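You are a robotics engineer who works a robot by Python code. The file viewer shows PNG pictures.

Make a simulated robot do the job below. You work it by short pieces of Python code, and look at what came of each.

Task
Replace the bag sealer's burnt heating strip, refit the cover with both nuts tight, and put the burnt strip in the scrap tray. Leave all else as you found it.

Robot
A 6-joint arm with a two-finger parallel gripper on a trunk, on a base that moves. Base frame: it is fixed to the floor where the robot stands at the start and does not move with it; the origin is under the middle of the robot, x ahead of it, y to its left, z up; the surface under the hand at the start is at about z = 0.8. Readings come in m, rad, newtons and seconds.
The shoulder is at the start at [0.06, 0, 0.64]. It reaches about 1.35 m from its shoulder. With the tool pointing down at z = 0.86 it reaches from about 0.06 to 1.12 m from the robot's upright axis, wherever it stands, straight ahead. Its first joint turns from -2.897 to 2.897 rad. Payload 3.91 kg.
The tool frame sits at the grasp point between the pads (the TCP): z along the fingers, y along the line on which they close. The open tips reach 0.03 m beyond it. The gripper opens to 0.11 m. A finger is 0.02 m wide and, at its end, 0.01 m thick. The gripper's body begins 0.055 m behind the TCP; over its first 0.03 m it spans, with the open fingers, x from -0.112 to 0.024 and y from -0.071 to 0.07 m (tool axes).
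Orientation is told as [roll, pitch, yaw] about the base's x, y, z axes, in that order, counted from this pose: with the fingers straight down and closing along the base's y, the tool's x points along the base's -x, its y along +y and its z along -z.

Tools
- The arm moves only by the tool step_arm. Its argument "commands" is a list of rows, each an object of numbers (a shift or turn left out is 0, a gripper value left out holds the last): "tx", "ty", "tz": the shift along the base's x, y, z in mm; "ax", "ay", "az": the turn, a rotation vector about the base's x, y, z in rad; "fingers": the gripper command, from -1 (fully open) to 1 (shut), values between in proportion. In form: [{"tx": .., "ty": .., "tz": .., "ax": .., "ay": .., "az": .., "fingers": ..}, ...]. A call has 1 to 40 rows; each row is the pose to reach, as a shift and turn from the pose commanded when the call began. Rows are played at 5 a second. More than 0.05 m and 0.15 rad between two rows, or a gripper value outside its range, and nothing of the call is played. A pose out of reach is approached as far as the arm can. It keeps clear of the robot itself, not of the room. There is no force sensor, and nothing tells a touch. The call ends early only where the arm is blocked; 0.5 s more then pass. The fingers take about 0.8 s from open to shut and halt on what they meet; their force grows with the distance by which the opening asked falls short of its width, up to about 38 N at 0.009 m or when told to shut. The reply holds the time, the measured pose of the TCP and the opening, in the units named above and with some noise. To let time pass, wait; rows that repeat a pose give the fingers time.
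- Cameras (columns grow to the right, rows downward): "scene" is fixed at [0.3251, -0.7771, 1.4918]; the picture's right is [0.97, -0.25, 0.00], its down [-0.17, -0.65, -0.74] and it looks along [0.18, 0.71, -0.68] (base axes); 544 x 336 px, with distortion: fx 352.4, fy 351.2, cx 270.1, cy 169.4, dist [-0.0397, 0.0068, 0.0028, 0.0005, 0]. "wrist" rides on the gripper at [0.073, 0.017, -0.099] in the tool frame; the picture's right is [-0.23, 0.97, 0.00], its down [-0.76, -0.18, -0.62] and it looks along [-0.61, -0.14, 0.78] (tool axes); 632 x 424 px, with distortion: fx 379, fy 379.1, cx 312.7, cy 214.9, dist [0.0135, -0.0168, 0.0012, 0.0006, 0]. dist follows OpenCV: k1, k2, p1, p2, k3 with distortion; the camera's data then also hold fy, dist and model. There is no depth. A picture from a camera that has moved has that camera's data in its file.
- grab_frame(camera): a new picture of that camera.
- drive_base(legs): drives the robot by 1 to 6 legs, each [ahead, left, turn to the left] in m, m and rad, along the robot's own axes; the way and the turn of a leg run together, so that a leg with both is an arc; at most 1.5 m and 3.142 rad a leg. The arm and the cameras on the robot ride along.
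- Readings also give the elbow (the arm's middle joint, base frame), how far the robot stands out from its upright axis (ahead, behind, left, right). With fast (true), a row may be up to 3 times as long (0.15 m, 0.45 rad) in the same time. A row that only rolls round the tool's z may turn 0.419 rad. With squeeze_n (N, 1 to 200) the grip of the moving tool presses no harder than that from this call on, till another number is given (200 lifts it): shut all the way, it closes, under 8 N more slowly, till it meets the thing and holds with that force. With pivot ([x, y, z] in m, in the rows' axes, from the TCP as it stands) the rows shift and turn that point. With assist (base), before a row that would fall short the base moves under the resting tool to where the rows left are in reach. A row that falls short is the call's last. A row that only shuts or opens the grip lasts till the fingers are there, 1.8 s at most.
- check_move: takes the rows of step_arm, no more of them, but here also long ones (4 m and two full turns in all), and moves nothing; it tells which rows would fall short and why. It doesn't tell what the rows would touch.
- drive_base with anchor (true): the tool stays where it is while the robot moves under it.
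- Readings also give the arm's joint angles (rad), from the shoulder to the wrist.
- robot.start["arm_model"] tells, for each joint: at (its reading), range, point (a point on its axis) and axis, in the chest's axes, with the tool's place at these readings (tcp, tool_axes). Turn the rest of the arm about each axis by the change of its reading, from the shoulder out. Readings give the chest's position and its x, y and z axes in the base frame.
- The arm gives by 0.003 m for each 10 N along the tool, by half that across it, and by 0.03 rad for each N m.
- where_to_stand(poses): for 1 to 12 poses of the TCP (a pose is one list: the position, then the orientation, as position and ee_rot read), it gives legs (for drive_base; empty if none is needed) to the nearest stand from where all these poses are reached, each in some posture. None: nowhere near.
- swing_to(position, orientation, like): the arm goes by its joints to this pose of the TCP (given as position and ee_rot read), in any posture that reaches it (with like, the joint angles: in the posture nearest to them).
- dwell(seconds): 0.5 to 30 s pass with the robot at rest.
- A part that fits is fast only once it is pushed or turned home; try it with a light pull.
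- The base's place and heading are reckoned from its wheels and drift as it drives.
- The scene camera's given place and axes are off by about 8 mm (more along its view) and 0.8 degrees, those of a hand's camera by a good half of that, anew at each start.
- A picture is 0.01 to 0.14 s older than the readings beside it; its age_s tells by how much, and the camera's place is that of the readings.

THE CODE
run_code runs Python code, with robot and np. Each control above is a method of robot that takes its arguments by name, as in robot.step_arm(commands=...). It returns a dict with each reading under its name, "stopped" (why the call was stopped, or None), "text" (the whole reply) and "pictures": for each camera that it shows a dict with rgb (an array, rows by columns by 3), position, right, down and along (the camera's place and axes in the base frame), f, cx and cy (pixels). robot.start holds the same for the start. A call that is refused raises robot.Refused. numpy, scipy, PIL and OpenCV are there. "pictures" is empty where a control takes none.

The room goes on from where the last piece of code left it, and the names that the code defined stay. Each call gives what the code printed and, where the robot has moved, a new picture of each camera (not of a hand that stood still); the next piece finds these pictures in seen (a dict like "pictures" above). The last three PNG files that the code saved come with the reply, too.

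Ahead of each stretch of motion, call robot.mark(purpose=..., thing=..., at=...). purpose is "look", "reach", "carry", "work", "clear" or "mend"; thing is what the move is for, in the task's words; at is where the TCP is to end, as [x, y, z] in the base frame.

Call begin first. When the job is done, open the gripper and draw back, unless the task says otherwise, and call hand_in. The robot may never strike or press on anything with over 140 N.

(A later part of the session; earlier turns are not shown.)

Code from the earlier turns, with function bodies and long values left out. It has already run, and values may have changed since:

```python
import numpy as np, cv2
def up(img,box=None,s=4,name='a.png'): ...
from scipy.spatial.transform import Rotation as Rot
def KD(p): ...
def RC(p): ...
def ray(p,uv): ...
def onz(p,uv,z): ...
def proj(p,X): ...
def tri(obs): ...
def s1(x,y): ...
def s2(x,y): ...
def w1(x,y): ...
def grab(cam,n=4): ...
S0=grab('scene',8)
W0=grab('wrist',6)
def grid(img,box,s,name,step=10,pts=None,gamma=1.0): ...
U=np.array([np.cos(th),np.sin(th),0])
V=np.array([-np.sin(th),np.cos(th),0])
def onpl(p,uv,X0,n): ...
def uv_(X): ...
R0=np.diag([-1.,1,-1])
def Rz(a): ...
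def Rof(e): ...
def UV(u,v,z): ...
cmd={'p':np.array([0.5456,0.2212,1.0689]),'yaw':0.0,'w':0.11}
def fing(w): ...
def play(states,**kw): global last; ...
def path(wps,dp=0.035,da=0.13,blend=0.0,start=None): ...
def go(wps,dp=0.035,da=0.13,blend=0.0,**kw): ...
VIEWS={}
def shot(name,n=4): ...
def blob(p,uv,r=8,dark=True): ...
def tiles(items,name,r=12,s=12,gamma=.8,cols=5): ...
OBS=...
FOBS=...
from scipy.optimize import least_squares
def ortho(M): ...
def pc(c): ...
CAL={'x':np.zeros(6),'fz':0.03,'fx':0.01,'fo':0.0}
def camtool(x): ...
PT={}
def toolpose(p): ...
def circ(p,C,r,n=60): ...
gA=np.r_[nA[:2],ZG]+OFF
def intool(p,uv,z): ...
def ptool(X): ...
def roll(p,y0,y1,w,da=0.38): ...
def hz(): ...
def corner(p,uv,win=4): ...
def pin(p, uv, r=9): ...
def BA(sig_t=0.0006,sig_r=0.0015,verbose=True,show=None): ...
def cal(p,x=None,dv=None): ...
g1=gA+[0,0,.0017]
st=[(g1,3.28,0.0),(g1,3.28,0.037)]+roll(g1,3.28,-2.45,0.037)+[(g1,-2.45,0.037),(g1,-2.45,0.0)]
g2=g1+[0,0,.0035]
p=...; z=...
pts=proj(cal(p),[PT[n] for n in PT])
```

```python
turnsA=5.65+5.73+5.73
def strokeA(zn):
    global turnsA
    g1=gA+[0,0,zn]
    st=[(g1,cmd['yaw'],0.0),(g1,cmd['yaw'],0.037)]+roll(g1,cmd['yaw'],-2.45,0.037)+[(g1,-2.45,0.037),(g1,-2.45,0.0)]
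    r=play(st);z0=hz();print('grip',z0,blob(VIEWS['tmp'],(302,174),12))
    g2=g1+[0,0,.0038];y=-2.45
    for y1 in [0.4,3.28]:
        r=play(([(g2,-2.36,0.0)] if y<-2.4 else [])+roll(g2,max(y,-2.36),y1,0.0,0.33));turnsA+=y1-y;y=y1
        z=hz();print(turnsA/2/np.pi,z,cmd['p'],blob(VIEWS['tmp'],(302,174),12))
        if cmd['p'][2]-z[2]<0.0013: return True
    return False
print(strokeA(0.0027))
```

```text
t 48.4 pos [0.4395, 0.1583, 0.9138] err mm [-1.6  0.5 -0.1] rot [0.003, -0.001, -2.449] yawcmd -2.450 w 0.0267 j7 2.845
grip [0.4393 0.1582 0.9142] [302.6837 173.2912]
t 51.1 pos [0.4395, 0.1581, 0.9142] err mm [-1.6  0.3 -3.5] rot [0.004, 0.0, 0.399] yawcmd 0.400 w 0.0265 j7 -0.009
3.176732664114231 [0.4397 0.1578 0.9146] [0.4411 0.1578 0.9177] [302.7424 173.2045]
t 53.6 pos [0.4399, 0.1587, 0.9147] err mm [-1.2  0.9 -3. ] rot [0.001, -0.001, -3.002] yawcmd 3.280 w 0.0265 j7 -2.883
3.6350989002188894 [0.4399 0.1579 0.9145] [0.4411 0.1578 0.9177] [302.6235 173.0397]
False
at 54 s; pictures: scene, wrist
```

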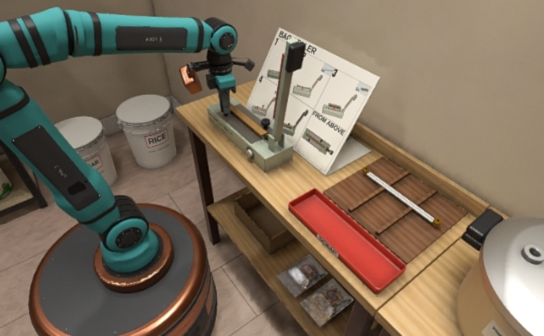

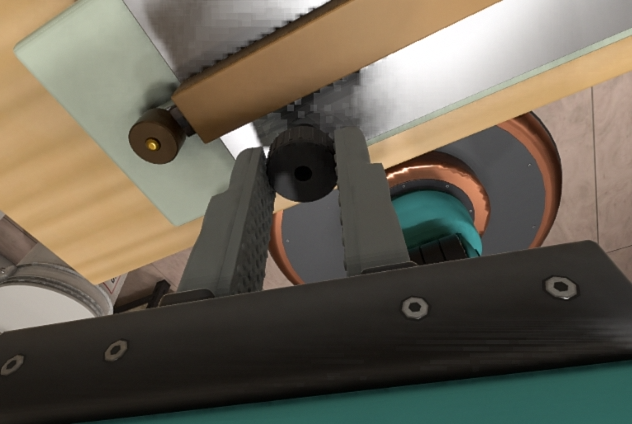

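```python
p=shot('w15')
def track(a,b,uv,r=10,R=18):
    A=cv2.cvtColor(a['rgb'],cv2.COLOR_RGB2GRAY).astype(np.float32);B=cv2.cvtColor(b['rgb'],cv2.COLOR_RGB2GRAY).astype(np.float32)
    T=cv2.getRectSubPix(A,(2*r+1,2*r+1),tuple(map(float,uv)));I=cv2.getRectSubPix(B,(2*(r+R)+1,2*(r+R)+1),tuple(map(float,uv)))
    s=4;T=cv2.resize(T,None,fx=s,fy=s,interpolation=cv2.INTER_CUBIC);I=cv2.resize(I,None,fx=s,fy=s,interpolation=cv2.INTER_CUBIC)
    m=cv2.matchTemplate(I,T,cv2.TM_CCOEFF_NORMED);y,x=np.unravel_index(m.argmax(),m.shape)
    def sub(a,b,c): return 0.5*(a-c)/(a-2*b+c)
    dx=sub(*m[y,x-1:x+2]) if 0<x<m.shape[1]-1 else 0;dy=sub(*m[y-1:y+2,x]) if 0<y<m.shape[0]-1 else 0
    return np.array(uv)+np.array([(x+dx)/s-R,(y+dy)/s-R]),m.max()
F={'pA':(151.0,145.0),'rAf':(204.5,144.5),'rAb':(169.5,99),'sAf':(174,227),'sAb':(10,50)}
for k in ['w7','w10','w14','w15']:
    o={n:track(VIEWS['w10'],VIEWS[k],uv,8)[0] for n,uv in F.items()};print(k,o,blob(VIEWS[k],(302,174),12))
    if k!='w7':OBS[k]=dict(o)
    else: OBS[k].update({n:o[n] for n in ['sAf','sAb']})
OBS['w6'].pop('sAf')
BA(show=['w7','w10','w14','w15'])
for k in ['w4','w7','w8','w10','w14','w15']:
    p=VIEWS[k];h=blob(p,(303,174),12);o,d=ray(cal(p),h)
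    s=((PT['nA']-o)[:2]@d[:2])/(d[:2]@d[:2]);X=o+s*d;t,Rt=p['pose'];print(k,h,X,'tool',Rt.T@(X-t)*1000)
S=grab('scene',1);grid(S['rgb'],(195,70,305,165),12,'b.png',gamma=.8)
```

```text
w7 {'pA': array([151.9432, 153.1025]), 'rAf': array([204.9036, 151.1193]), 'rAb': array([169.4983, 106.9339]), 'sAf': array([177.642 , 233.8092]), 'sAb': array([12.3067, 62.5149])} [303.1878 175.3764]
w10 {'pA': array([150.9996, 145.0001]), 'rAf': array([204.4971, 144.4988]), 'rAb': array([169.5049,  98.9874]), 'sAf': array([174.0026, 226.9984]), 'sAb': array([10.0117, 50.0075])} [302.5441 172.0082]
w14 {'pA': array([151.7491, 144.7671]), 'rAf': array([205.0698, 144.3902]), 'rAb': array([170.3408,  99.0515]), 'sAf': array([174.2971, 226.9795]), 'sAb': array([11.2722, 50.0684])} [302.7019 173.1421]
w15 {'pA': array([152.5936, 143.3933]), 'rAf': array([205.5772, 143.2605]), 'rAb': array([171.1545,  97.9368]), 'sAf': array([174.814 , 225.8351]), 'sAb': array([13.1909, 49.2576])} [302.6197 173.0467]
w7 {'pA': [0.1, -0.5], 'cAb': [-0.1, -0.1], 'rAf': [-0.0, 0.2], 'rAb': [0.1, 0.5], 'sAf': [-0.0, -0.1], 'sAb': [-0.0, -0.1]} t [0.4404 0.1575 0.9121] t-cmd [-0.7 -0.3 -3.1] rot-cmd [-1.  -3.7  1.9]
w10 {'pA': [0.1, 0.1], 'rAf': [-0.1, 0.2], 'rAb': [-0.0, -0.5], 'sAf': [0.1, 0.1], 'sAb': [-0.0, 0.1]} t [0.4395 0.1576 0.9135] t-cmd [-1.7 -0.1 -1.9] rot-cmd [-2.4  3.6 -1.4]
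w14 {'pA': [0.1, 0.1], 'rAf': [-0.2, 0.3], 'rAb': [0.0, -0.5], 'sAf': [-0.1, 0.0], 'sAb': [0.1, -0.0]} t [0.4398 0.1576 0.9141] t-cmd [-1.4 -0.1 -2.3] rot-cmd [-2.8  0.4  1.3]
w15 {'pA': [0.1, 0.2], 'rAf': [-0.1, 0.3], 'rAb': [0.0, -0.4], 'sAf': [0.0, -0.0], 'sAb': [-0.1, -0.0]} t [0.4397 0.1576 0.9149] t-cmd [-1.5 -0.1 -2.8] rot-cmd [-0.9 -0.   1.1]
cal [-0.9736  3.4187 -1.5494 -8.1271 -1.7753 -0.289  30.0227  9.7423  0.8217] sd [0.5691 0.4206 0.7183 2.9228 2.6178 1.7903 0.4966 0.1105 0.1754]
nB [0.5446 0.058  0.8903] uv [ 0.5285 -0.1438  0.8903] sd [0.6 1.  1.2]
cBf [0.4851 0.0015 0.8651] uv [ 0.4525 -0.1748  0.8651] sd [0.6 2.4 2.6]
nA [0.4397 0.1577 0.891 ] uv [ 0.4669 -0.0128  0.891 ] sd [0.3 0.3 0.8]
pA [0.4507 0.2154 0.8821] uv [0.4981 0.0369 0.8821] sd [0.3 0.3 0.7]
cAf [0.4135 0.1844 0.8619] uv [0.4522 0.0216 0.8619] sd [0.3 0.3 0.8]
cAb [0.4988 0.2175 0.8612] uv [0.5437 0.0214 0.8612] sd [0.3 0.4 0.8]
rAb [0.4659 0.2048 0.8763] uv [0.5085 0.0215 0.8763] sd [0.3 0.3 0.8]
rAf [0.446  0.197  0.8762] uv [0.4871 0.0216 0.8762] sd [0.3 0.3 0.8]
sAf [0.3894 0.2334 0.8567] uv [0.4476 0.076  0.8567] sd [11.8  8.2 14.9]
sAb [0.482  0.2776 0.8457] uv [0.5499 0.0835 0.8457] sd [ 2.9 11.6 14.9]
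w4 [302.6029 175.2522] [0.4395 0.1579 0.8908] tool [-0.4085 -0.1439 19.788 ]
w7 [303.1878 175.3764] [0.4396 0.1574 0.8917] tool [-0.8975 -0.0528 20.4273]
w8 [302.3315 172.0262] [0.4396 0.1577 0.8918] tool [ 0.6544  0.0052 20.3311]
w10 [302.5441 172.0082] [0.4397 0.1577 0.8926] tool [ 0.2798 -0.0191 20.9455]
w14 [302.7019 173.1421] [0.4396 0.1576 0.8934] tool [-0.0885 -0.0456 20.7336]
w15 [302.6197 173.0467] [0.4397 0.1577 0.8943] tool [ 0.003  -0.053  20.6598]
at 54 s; pictures: b.png
```

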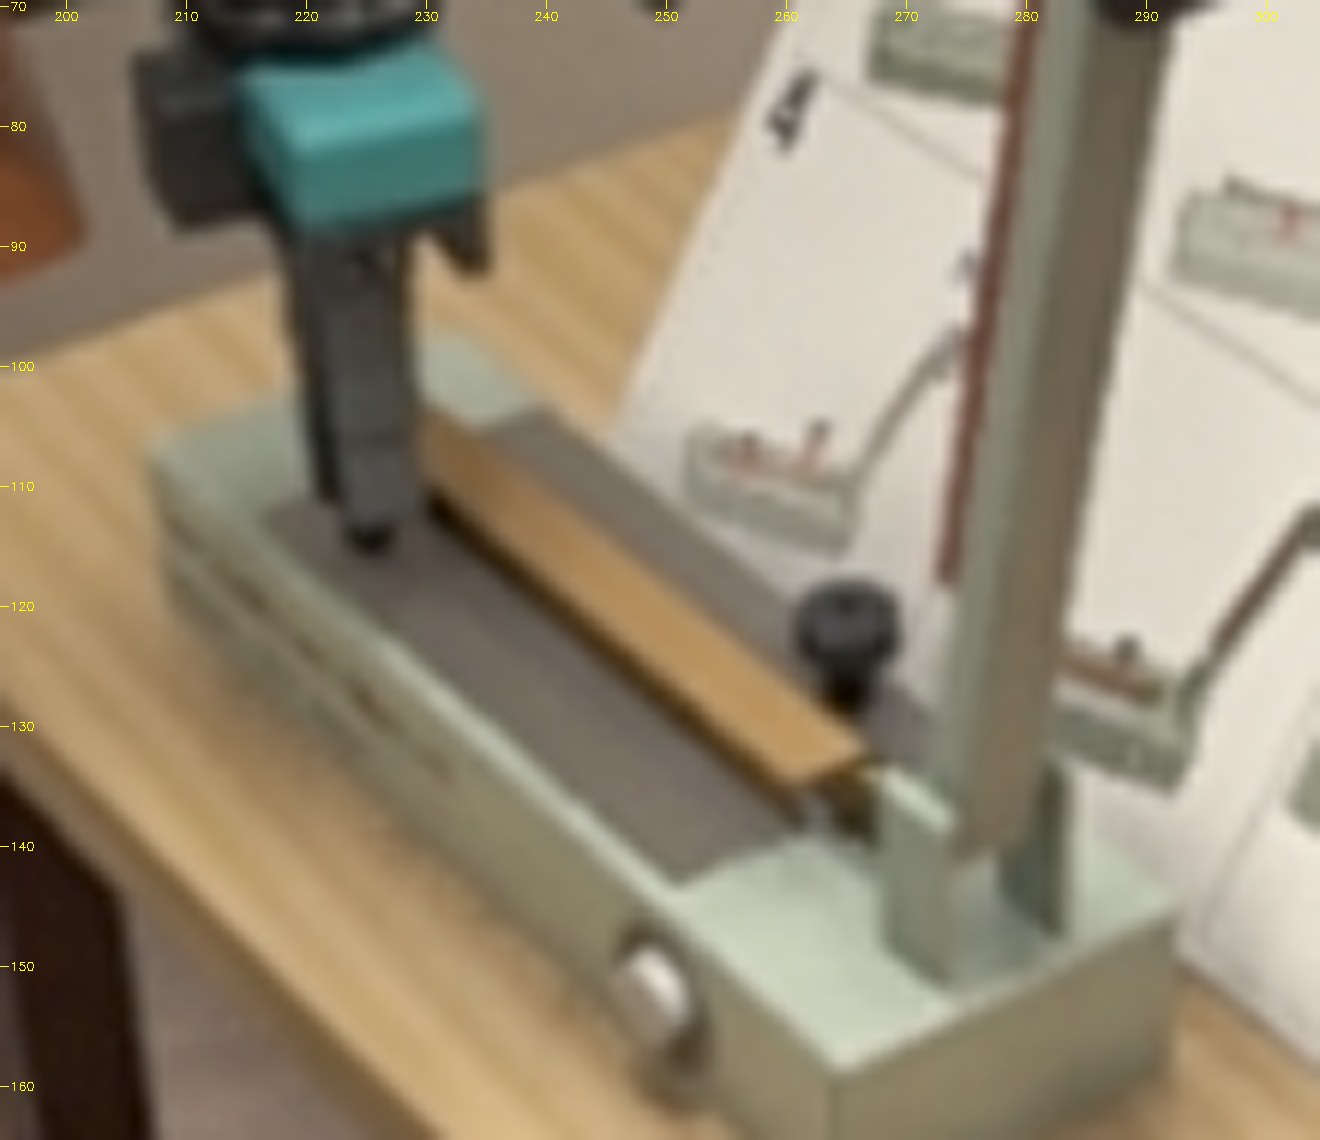

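```python
free=strokeA(0.0036);print(free)
```

```text
t 58.6 pos [0.4398, 0.1587, 0.9144] err mm [-1.3  0.9 -0.4] rot [0.003, -0.003, -2.449] yawcmd -2.450 w 0.0267 j7 2.848
grip [0.4401 0.1577 0.9148] [302.6624 173.3153]
t 61.3 pos [0.4393, 0.1576, 0.9187] err mm [-1.8 -0.2  0.1] rot [0.0, -0.003, 0.402] yawcmd 0.400 w 0.0261 j7 -0.005
4.0886904880307915 [0.4403 0.1576 0.9184] [0.4411 0.1578 0.9186] [302.6511 173.2738]
True
at 61 s; pictures: scene, wrist
```

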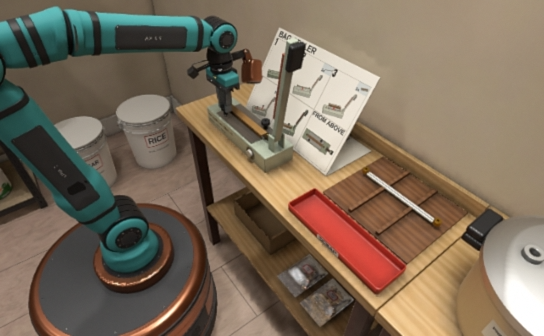

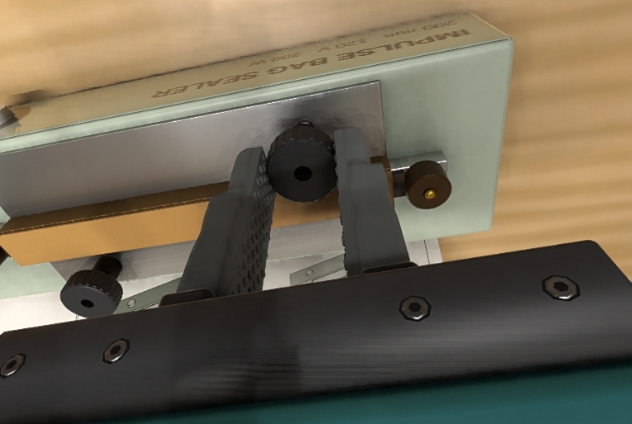

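```python
p=shot('w16');S16=grab('scene',1)
grid(p['rgb'],(0,0,632,330),2.4,'a.png',step=20,gamma=.8)
tiles([(VIEWS['w1'],(433,86),'card'),(VIEWS['w1'],(428,96.5),'frame'),(p,(441,262),'w16'),(p,(427,245),'w16'),(VIEWS['w7'],(102,292),'tbl'),(VIEWS['w15'],(93,284),'tbl'),(VIEWS['w6'],(465,104),'sb'),(p,(472,13),'sb'),(VIEWS['w6'],(502,148),'st'),(p,(514,39),'st'),(VIEWS['w1'],(442,61),'stb'),(p,(493,230),'stb'),(W0,(48,208.5),'cardR'),(W0,(129.5,154),'cardline'),(VIEWS['w1'],(258,263),'cardline')],'b.png',r=16,s=9)
```

```text
at 61 s; pictures: a.png, b.png
```

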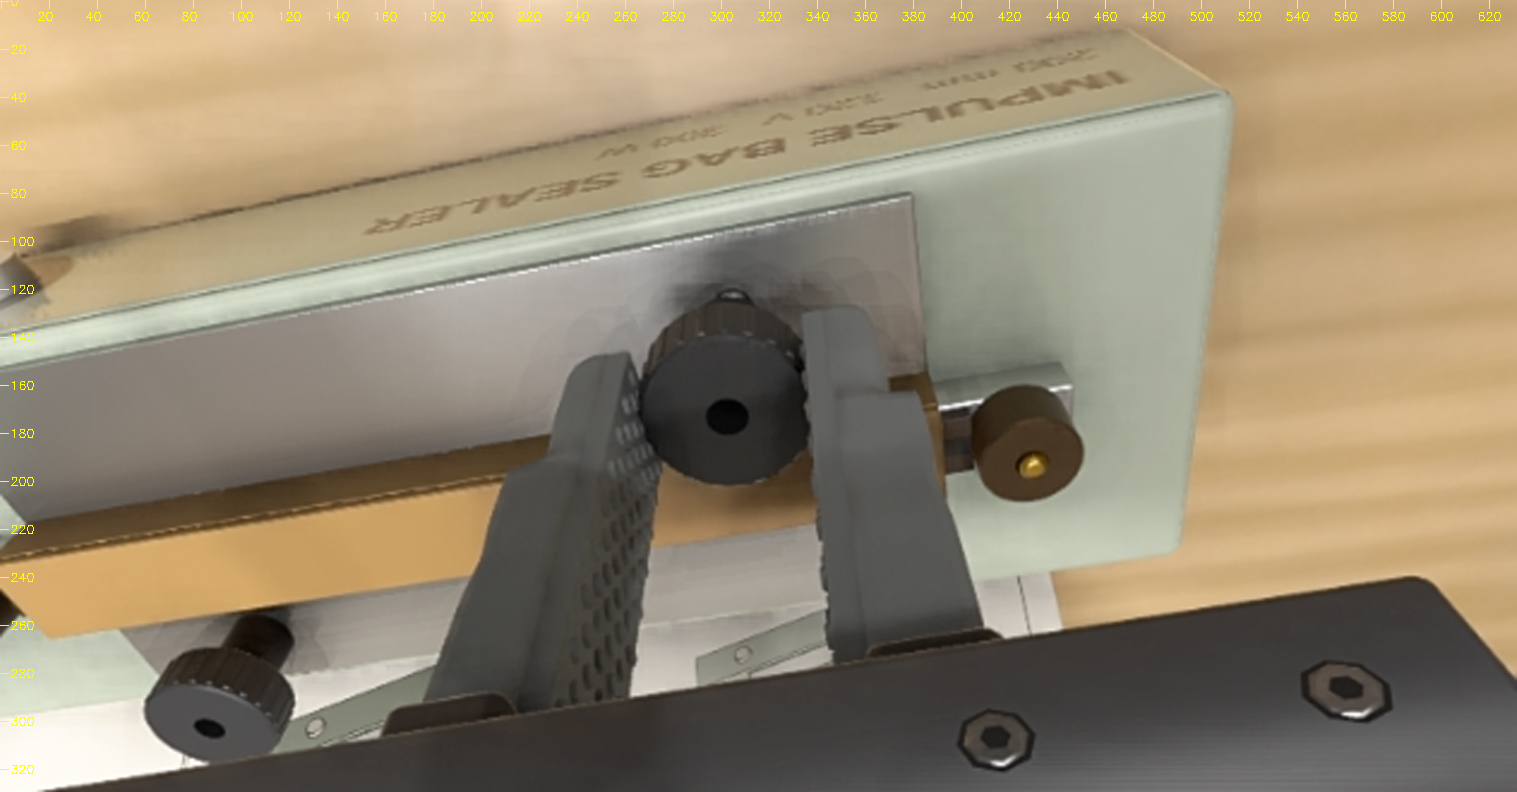

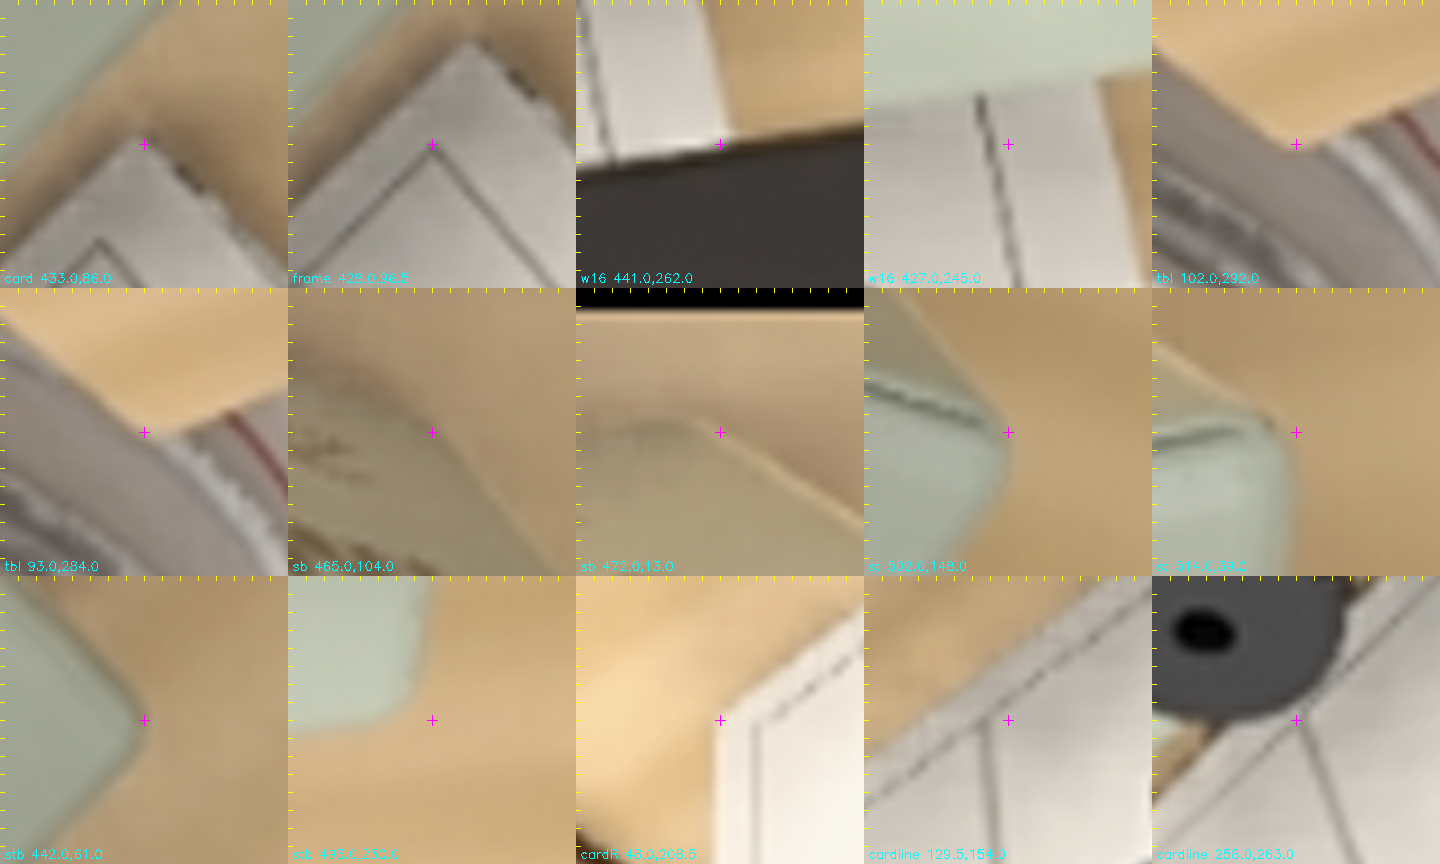

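```python
p=VIEWS['w16']
OBS['w16']={'nB':blob(p,(87,303),7),'pA':pin(p,(429.5,193),9),'cAf':(379.5,81.5),'sAf':(513.5,39),'sAb':(491,230)}
OBS['w6']['sAf']=(503,149);OBS['w1']['sAb']=(442.5,61.3)
for k in ['w7','w10','w14','w15']:
    OBS[k].pop('sAf',None);OBS[k].pop('sAb',None)
OBS['w7'].update(sAf=(177,234.5),sAb=(11,62.5));OBS['w3']['sAf']=(121.5,125)
for n in ['sAf','sAb']:PT.pop(n)
BA(show=['w16','w7','w1','w6','w3'])
c=cal(p);o,d=ray(c,(469,11.5));s=((PT['sAf']-o)[:2]@d[:2])/(d[:2]@d[:2]);print('sealer bottom',o+s*d)
print('cardline',tri([(cal(W0),(126.7,154.3)),(cal(VIEWS['w1']),(259,262.3))]))
# scene calibration
def sb(x,y): return (195+x/12-.5,85+y/12-.5)
corr=[(PT['nA'],sb(364,282)),(PT['nB'],sb(847,435)),(PT['pA'],sb(368,185)),(PT['cAf'],sb(256,330)),(PT['cAb'],sb(540,228)),(UV(0.4522,-0.1782,.8618),sb(680,708)),(PT['sAf'],sb(143,265)),(PT['sAb'],sb(452,147)),
 (VIEWS['w0']['pose'][0]+[0,-.062,-.03],(255.6,59.5)),(UV(.4872,-.1782,.876),sb(790,603)),(UV(.5085,-.1782,.876),sb(866,566))]
def scam(x,S=S0):
    q=dict(S);q['position']=np.array(S0['position'])+x[:3];q['right'],q['down'],q['along']=Rot.from_rotvec(x[3:]).as_matrix()@ortho(RC(S0));return q
def rs(x): return np.r_[(proj(scam(x),[a for a,b in corr])-np.array([b for a,b in corr])).ravel()/.4,x[:3]/.008,x[3:]/.014]
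s=least_squares(rs,np.zeros(6),x_scale=.01);SX=s.x;print(SX,np.round(rs(SX)[:-6].reshape(-1,2)*.4,1));SC=scam(SX)
print('tbl corner',tri([(SC,s1(38,655)),(cal(VIEWS['w7']),(102,293.5))]))
print('card corner',tri([(SC,s1(938,1048)),(cal(W0),(47.5,208))]))
print('sealer br',tri([(SC,sb(1175,718)),(cal(W0),(59,168.5))]))
X=onz(SC,sb(843,888),.860);print(uv_(X));o,d=ray(SC,sb(845,1052));s=((X-o)[:2]@d[:2])/(d[:2]@d[:2]);print('sealer bottom',o+s*d)
```

```text
w1 {'nA': [0.1, -0.1], 'nB': [0.2, -0.1], 'pA': [-0.1, -0.2], 'cAf': [-0.3, -0.5], 'cAb': [0.0, 0.4], 'rAb': [0.4, 0.2], 'rAf': [-0.3, 0.0], 'sAb': [0.2, 0.5]} t [0.4289 0.1891 1.0403] t-cmd [-1.7 -0.3  0.3] rot-cmd [-1.5 -2.   1.8]
w3 {'nA': [-0.2, 0.3], 'pA': [-0.2, -0.1], 'cAf': [-0.3, -0.2], 'rAf': [0.4, -0.5], 'rAb': [0.1, 1.1], 'cBf': [0.1, -0.0], 'sAf': [0.2, -0.3]} t [0.4404 0.1563 0.9346] t-cmd [-1.2 -0.2 -0.4] rot-cmd [-1.4  2.1 -0.8]
w6 {'cAf': [-0.2, -0.2], 'cAb': [0.2, -0.0], 'sAf': [0.1, 0.3]} t [0.439  0.1569 0.9118] t-cmd [-2.1 -0.9 -0.6] rot-cmd [-0.   1.7 -3.7]
w7 {'pA': [0.1, -0.7], 'cAb': [-0.0, -0.1], 'rAf': [-0.2, 0.0], 'rAb': [0.0, 0.4], 'sAf': [0.5, 0.1], 'sAb': [-0.2, 0.2]} t [0.4405 0.1574 0.9123] t-cmd [-0.6 -0.4 -2.9] rot-cmd [-0.7 -3.7  3.1]
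w16 {'nB': [-0.1, 0.1], 'pA': [0.1, 0.2], 'cAf': [0.0, 0.2], 'sAf': [0.1, -0.1], 'sAb': [-0.2, -0.7]} t [0.4401 0.1574 0.9186] t-cmd [-1.1 -0.3  0. ] rot-cmd [-0.8 -3.3  1. ]
cal [ -1.5856   3.3607  -1.7212 -12.1939  -1.2827   0.1525  30.026    9.7118   0.7849] sd [0.483  0.3302 0.707  2.4285 2.0667 1.7558 0.4967 0.1085 0.1685]
nB [0.5444 0.0582 0.8897] uv [ 0.5284 -0.1436  0.8897] sd [0.6 0.6 0.8]
cBf [0.4849 0.0006 0.8635] uv [ 0.452  -0.1755  0.8635] sd [0.6 2.2 2.5]
nA [0.4396 0.1577 0.8909] uv [ 0.4669 -0.0127  0.8909] sd [0.3 0.3 0.8]
pA [0.4506 0.2154 0.8819] uv [0.498  0.037  0.8819] sd [0.2 0.3 0.7]
cAf [0.4134 0.1845 0.8616] uv [0.4522 0.0217 0.8616] sd [0.3 0.2 0.7]
cAb [0.4987 0.2176 0.861 ] uv [0.5437 0.0216 0.861 ] sd [0.3 0.4 0.8]
rAb [0.4659 0.2048 0.8762] uv [0.5084 0.0216 0.8762] sd [0.2 0.3 0.7]
rAf [0.4459 0.1971 0.8759] uv [0.487  0.0217 0.8759] sd [0.2 0.3 0.7]
sAb [0.4839 0.2701 0.8563] uv [0.549  0.0758 0.8563] sd [0.4 0.5 0.8]
sAf [0.3893 0.2333 0.8571] uv [0.4474 0.0759 0.8571] sd [0.4 0.4 0.8]
sealer bottom [0.3891 0.2333 0.8018]
cardline (array([0.6213, 0.005 , 0.8089]), [0.0004282127148834074, 0.00042821271488330736])
[ 0.0036 -0.0044  0.0068  0.0086 -0.0115 -0.0135] [[-0.4 -0.2]
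 [-0.  -0.3]
 [-0.2  0.3]
 [-0.   0.3]
 [ 0.1 -0.3]
 [-0.3 -0.4]
 [-0.   0. ]
 [ 0.2  0.3]
 [ 0.4 -0.2]
 [ 0.3  0. ]
 [-0.1  0.5]]
tbl corner (array([0.2857, 0.3519, 0.7954]), [0.0020428048423346595, 0.0020428048423348946])
card corner (array([ 0.6699, -0.1285,  0.8053]), [0.0027320061718133924, 0.0027320061718131916])
sealer br (array([ 0.6011, -0.034 ,  0.8572]), [0.00031352983205001374, 0.0003135298320499841])
[ 0.4455 -0.2549  0.86  ]
sealer bottom [ 0.5075 -0.0756  0.8081]
at 61 s; pictures: none, as the robot has not moved
```

```python
grid(S0['rgb'],(255,30,320,160),9,'a.png',gamma=.8)
grid(S16['rgb'],(175,15,285,125),11,'b.png',gamma=.7)
grid(S['rgb'],(170,15,295,125),10,'c.png',gamma=.7)
CU=UV(0.498,0,0)
for n,q in [('lever bot',s1(640,870)),('lever top',s1(735,240)),('pad top',s1(680,322)),('pad bot',s1(626,708)),('handle',s1(790,265))]:
    print(n,uv_(onpl(SC,q,CU,U)))
c0=onz(SC,s1(938,1048),.802);print('card',uv_(c0))
ct=onpl(SC,s1(1260,462),c0,V);print('card top R',uv_(ct),'L',uv_(onz(SC,s1(652,175),ct[2])))
print('cardL bottom',uv_(onz(cal(VIEWS['w1']),(432.5,84.5),.802)))
```

```text
lever bot [ 0.498  -0.2379  0.8731]
lever top [ 0.498  -0.2881  1.1938]
pad top [ 0.498  -0.2582  1.152 ]
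pad bot [ 0.498  -0.2263  0.9586]
handle [ 0.498  -0.3179  1.1948]
card [ 0.5834 -0.3607  0.802 ]
card top R [ 0.7344 -0.3607  1.0625] L [0.7226 0.047  1.0625]
cardL bottom [0.581  0.0565 0.802 ]
at 61 s; pictures: a.png, b.png, c.png
```

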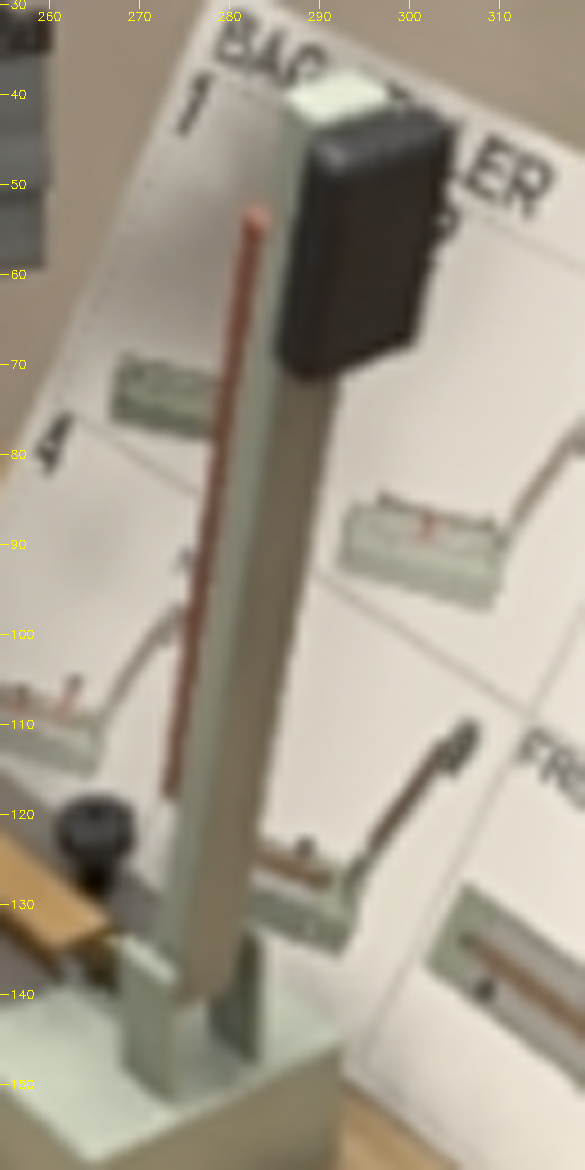

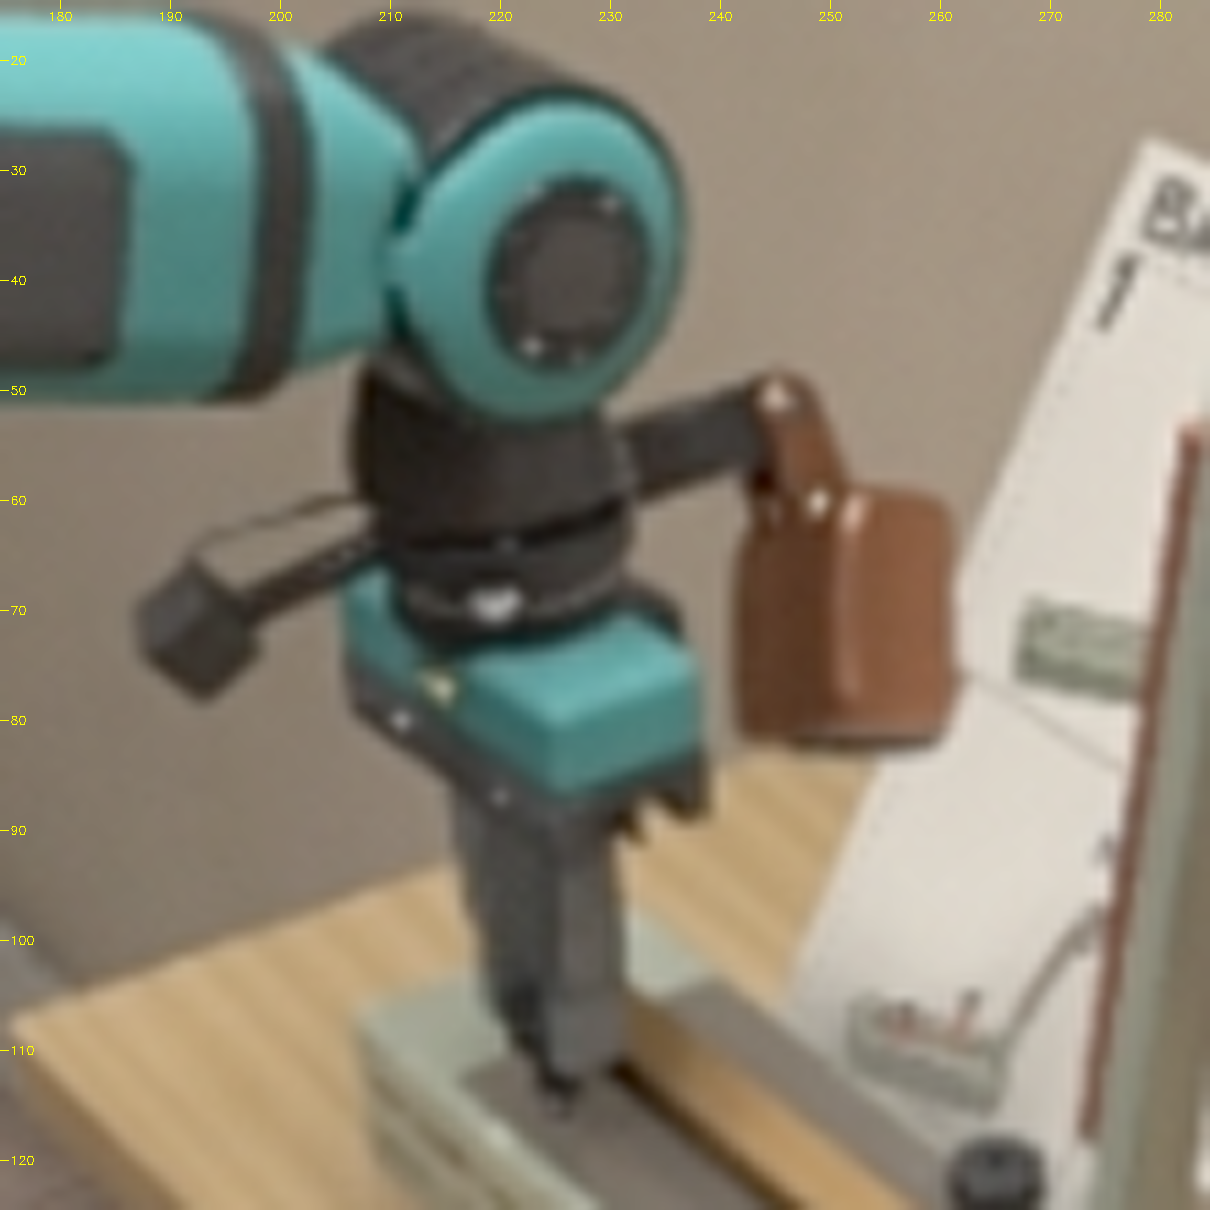

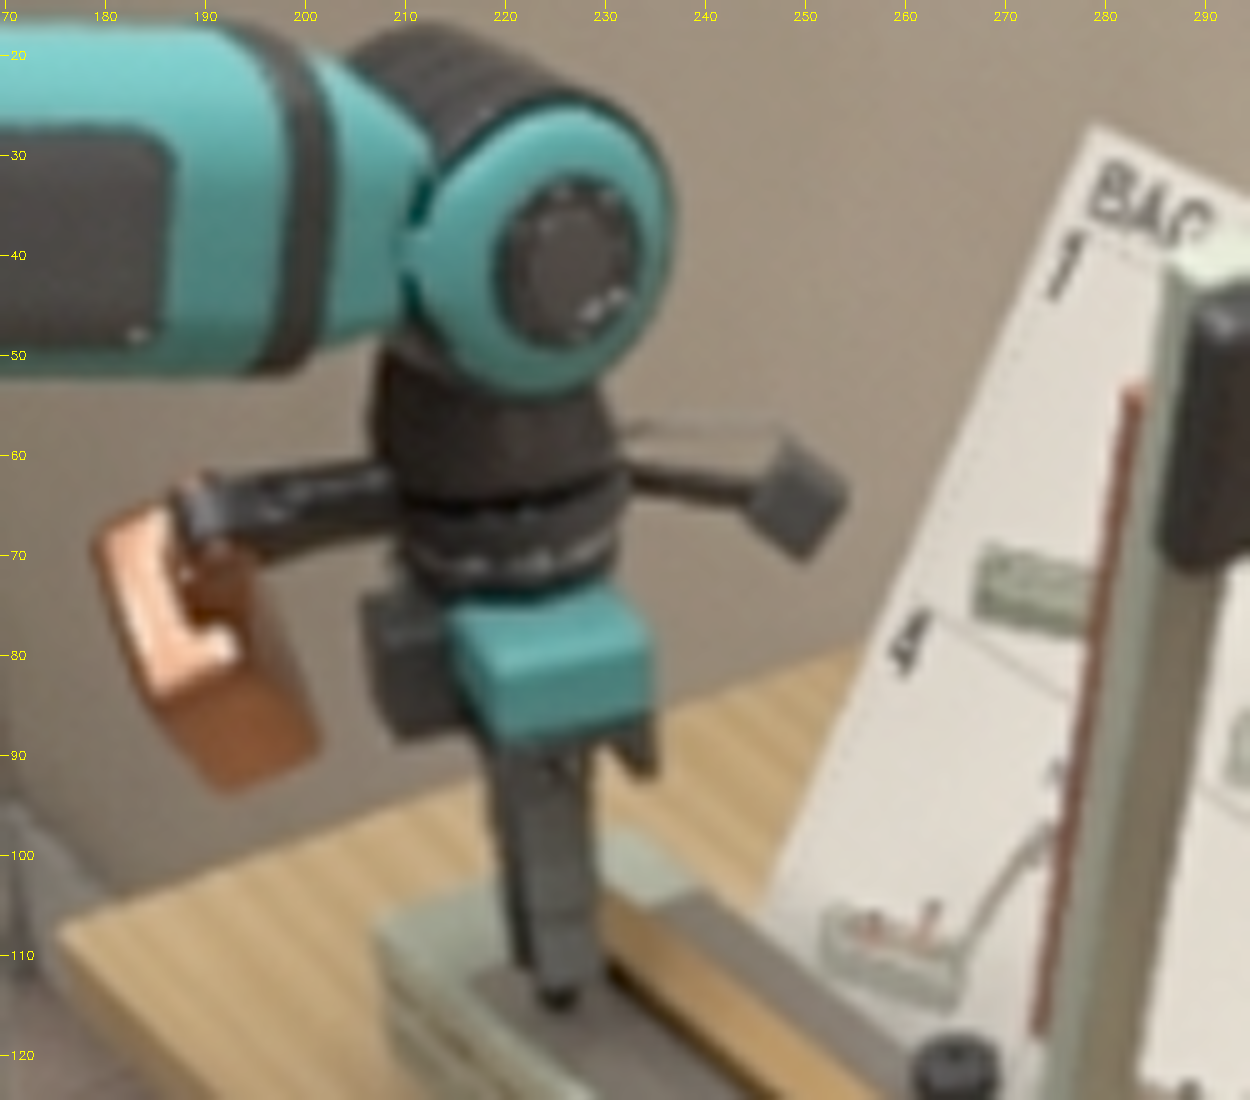

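```python
OFF=np.array([0.0014,0.0001,0.0002])
parkA=UV(0.45,0.135,0.8495)
robot.mark(purpose='carry',thing='front cover nut',at=[float(x) for x in parkA])
st=path([(np.r_[gA[:2],0.945],None,None)],dp=0.012)[:-1]
st+=path([(np.r_[gA[:2],0.955],None,None),(UV(0.45,0.135,0.95)+OFF,0.37,None),(parkA+OFF+[0,0,.010],None,None)],dp=0.03,blend=0.6,start=st[-1])
st+=[(parkA+OFF+[0,0,z],0.37,0.0) for z in (.006,.003,0.0)]
r=play(st);z=hz();p=shot('w17');print(z,cmd['p'],blob(p,(302,174),12))
grid(p['rgb'],(150,0,470,260),4.2,'a.png',step=20,gamma=.7)
```

```text
t 64.9 pos [0.3705, 0.2903, 0.8496] err mm [-1.1  1.  -0.1] rot [0.002, 0.002, 0.368] yawcmd 0.370 w 0.0261 j7 0.382
[0.3703 0.2894 0.8499] [0.3716 0.2893 0.8497] [302.5483 173.7069]
at 65 s; pictures: scene, wrist, a.png
```

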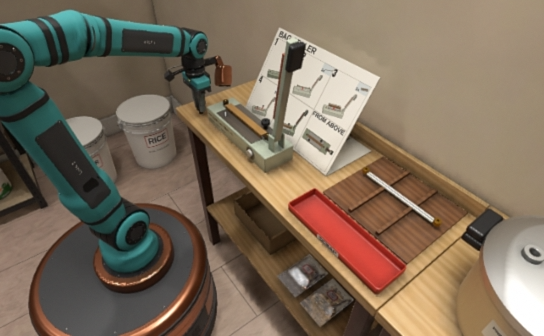

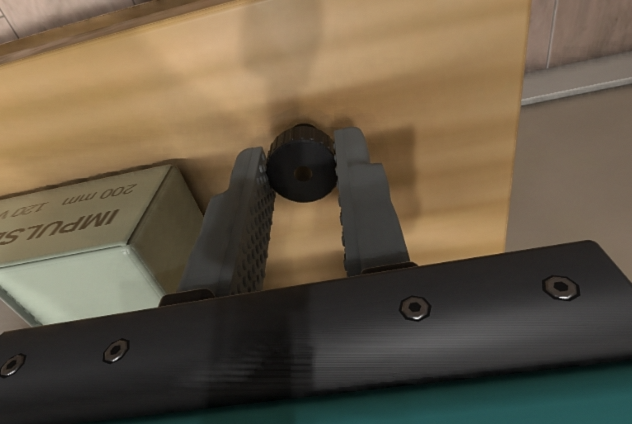

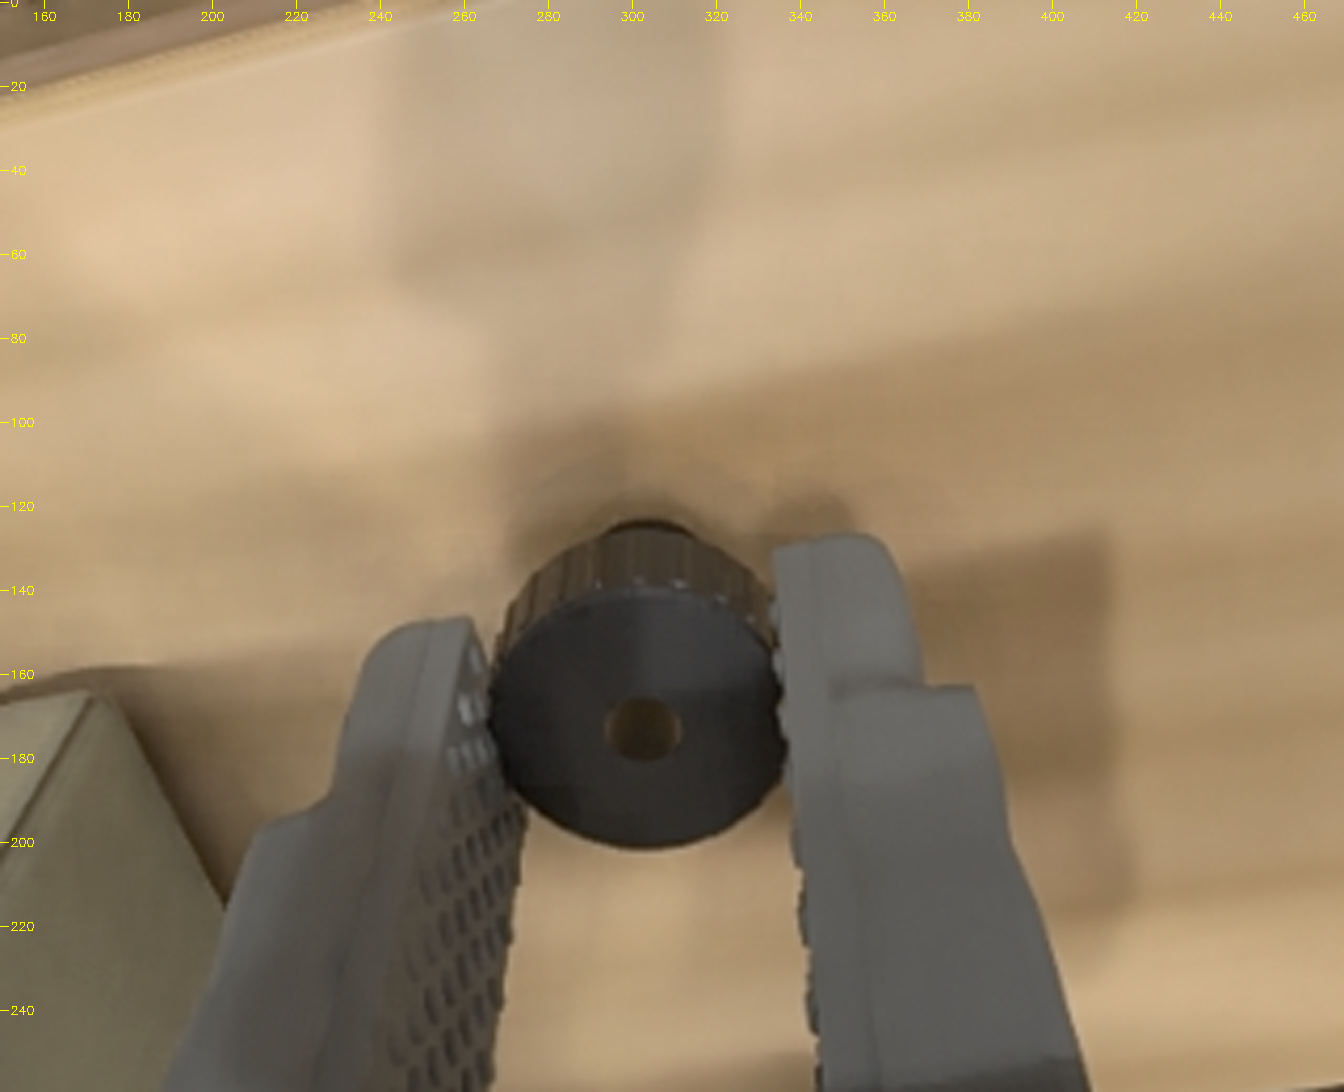

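```python
p=VIEWS['w17'];c=cal(p)
for uv in [(172,164),(129,244.5)]:
    o,d=ray(c,uv);s=((PT['sAf']-o)[:2]@d[:2])/(d[:2]@d[:2]);print(o+s*d)
print('edge',uv_(onz(c,(245,1),.8)),uv_(onz(c,(0,68),.8)),uv_(onz(c,(520,50),.8)),uv_(onz(c,(505,245),.8)))
print('tri',tri([(c,(173,161)),(cal(VIEWS['w16']),(469,11.5))]))
def boxpts(x,y,z,n=5):
    g=np.array(np.meshgrid(np.linspace(*x,n),np.linspace(*y,n),np.linspace(*z,n))).reshape(3,-1).T
    e=((g==[x[0],y[0],z[0]])|(g==[x[1],y[1],z[1]])).sum(1)>=2;return g[e]
HAND={'brown':boxpts((-.12,-.06),(-.027,.027),(-.125,-.053),9),'barm':boxpts((-.10,-.03),(-.015,.015),(-.155,-.125),7),
 'cam':boxpts((.063,.101),(.0,.038),(-.13,-.094),7),'body':boxpts((-.026,.026),(-.062,.062),(-.11,-.05),13),'blk':boxpts((-.045,-.024),(-.025,.025),(-.11,-.06),5)}
def handpts(t,yaw): return {k:np.array(t)+v@(Rz(yaw)@R0).T for k,v in HAND.items()}
grid(S16['rgb'],(175,15,285,125),11,'b.png',gamma=.7,pts=proj(SC,np.vstack(list(handpts(VIEWS['w16']['pose'][0],.4).values()))))
grid(S['rgb'],(170,15,295,125),10,'c.png',gamma=.7,pts=proj(SC,np.vstack(list(handpts(VIEWS['w15']['pose'][0],3.28).values()))))
print('plate corner',intool(p,(592,240),-0.05),intool(p,(592,240),-0.045),intool(p,(592,240),-0.055),intool(p,(0,333),-0.05))
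def clear(t,yaw):
    out={}
    for k,Pn in handpts(t,yaw).items():
        u=Pn@U;v=Pn@V;z=Pn[:,2]
        vf=-0.2263-(z-0.9586)*0.165
        dl=np.hypot(np.maximum(abs(u-.498)-.012,0),np.maximum(np.maximum(v-vf,vf-.04-v),0))
        dl=np.hypot(dl,np.maximum(z-1.2,0))
        dc=(0.5815+(z-.802)*.55-u)*.876; dc=np.hypot(np.maximum(dc,0),np.maximum(np.maximum(v-.058,-.362-v),0))
        out[k]=(round(dl.min()*1000),round(dc.min()*1000))
    return out
for y in np.arange(-1.2,1.7,.15):print('%.2f'%y,clear(np.r_[PT['nB'][:2],.911],y))
```

```text
[0.3891 0.233  0.8041]
[0.3896 0.2338 0.8563]
edge [0.3948 0.1277 0.8   ] [0.3943 0.0278 0.8   ] [0.4339 0.2228 0.8   ] [0.5357 0.2245 0.8   ]
tri (array([0.3888, 0.233 , 0.8022]), [0.00020271617869467112, 0.0002027161786945788])
plate corner [ 0.0166  0.0586 -0.05  ] [ 0.0112  0.0624 -0.045 ] [ 0.0221  0.0549 -0.055 ] [ 0.0167 -0.064  -0.05  ]
-1.20 {'brown': (0, 101), 'barm': (3, 146), 'cam': (154, 111), 'body': (57, 69), 'blk': (40, 106)}
-1.05 {'brown': (4, 86), 'barm': (18, 133), 'cam': (153, 120), 'body': (50, 66), 'blk': (37, 100)}
-0.90 {'brown': (15, 71), 'barm': (31, 121), 'cam': (151, 129), 'body': (41, 65), 'blk': (35, 95)}
-0.75 {'brown': (26, 58), 'barm': (43, 109), 'cam': (147, 138), 'body': (33, 64), 'blk': (37, 91)}
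-0.60 {'brown': (35, 46), 'barm': (54, 99), 'cam': (142, 148), 'body': (27, 65), 'blk': (41, 88)}
-0.45 {'brown': (45, 36), 'barm': (64, 90), 'cam': (137, 158), 'body': (22, 68), 'blk': (46, 85)}
-0.30 {'brown': (55, 28), 'barm': (71, 83), 'cam': (130, 167), 'body': (18, 72), 'blk': (53, 83)}
-0.15 {'brown': (64, 22), 'barm': (77, 77), 'cam': (122, 176), 'body': (19, 76), 'blk': (58, 83)}
-0.00 {'brown': (74, 18), 'barm': (82, 73), 'cam': (114, 184), 'body': (22, 82), 'blk': (62, 83)}
0.15 {'brown': (84, 17), 'barm': (86, 71), 'cam': (106, 191), 'body': (23, 89), 'blk': (66, 85)}
0.30 {'brown': (93, 18), 'barm': (92, 71), 'cam': (97, 197), 'body': (22, 97), 'blk': (71, 87)}
0.45 {'brown': (101, 18), 'barm': (97, 71), 'cam': (88, 199), 'body': (19, 96), 'blk': (76, 87)}
0.60 {'brown': (109, 17), 'barm': (101, 71), 'cam': (78, 198), 'body': (18, 89), 'blk': (81, 85)}
0.75 {'brown': (117, 18), 'barm': (106, 73), 'cam': (68, 196), 'body': (23, 82), 'blk': (86, 83)}
0.90 {'brown': (123, 22), 'barm': (111, 77), 'cam': (57, 192), 'body': (32, 76), 'blk': (91, 83)}
1.05 {'brown': (130, 28), 'barm': (115, 83), 'cam': (44, 187), 'body': (40, 71), 'blk': (96, 84)}
1.20 {'brown': (135, 36), 'barm': (118, 90), 'cam': (30, 182), 'body': (48, 68), 'blk': (101, 85)}
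1.35 {'brown': (140, 46), 'barm': (122, 99), 'cam': (16, 175), 'body': (53, 65), 'blk': (105, 88)}
1.50 {'brown': (143, 58), 'barm': (125, 110), 'cam': (1, 168), 'body': (57, 64), 'blk': (109, 91)}
1.65 {'brown': (145, 72), 'barm': (127, 121), 'cam': (0, 160), 'body': (59, 65), 'blk': (111, 96)}
at 65 s; pictures: b.png, c.png
```

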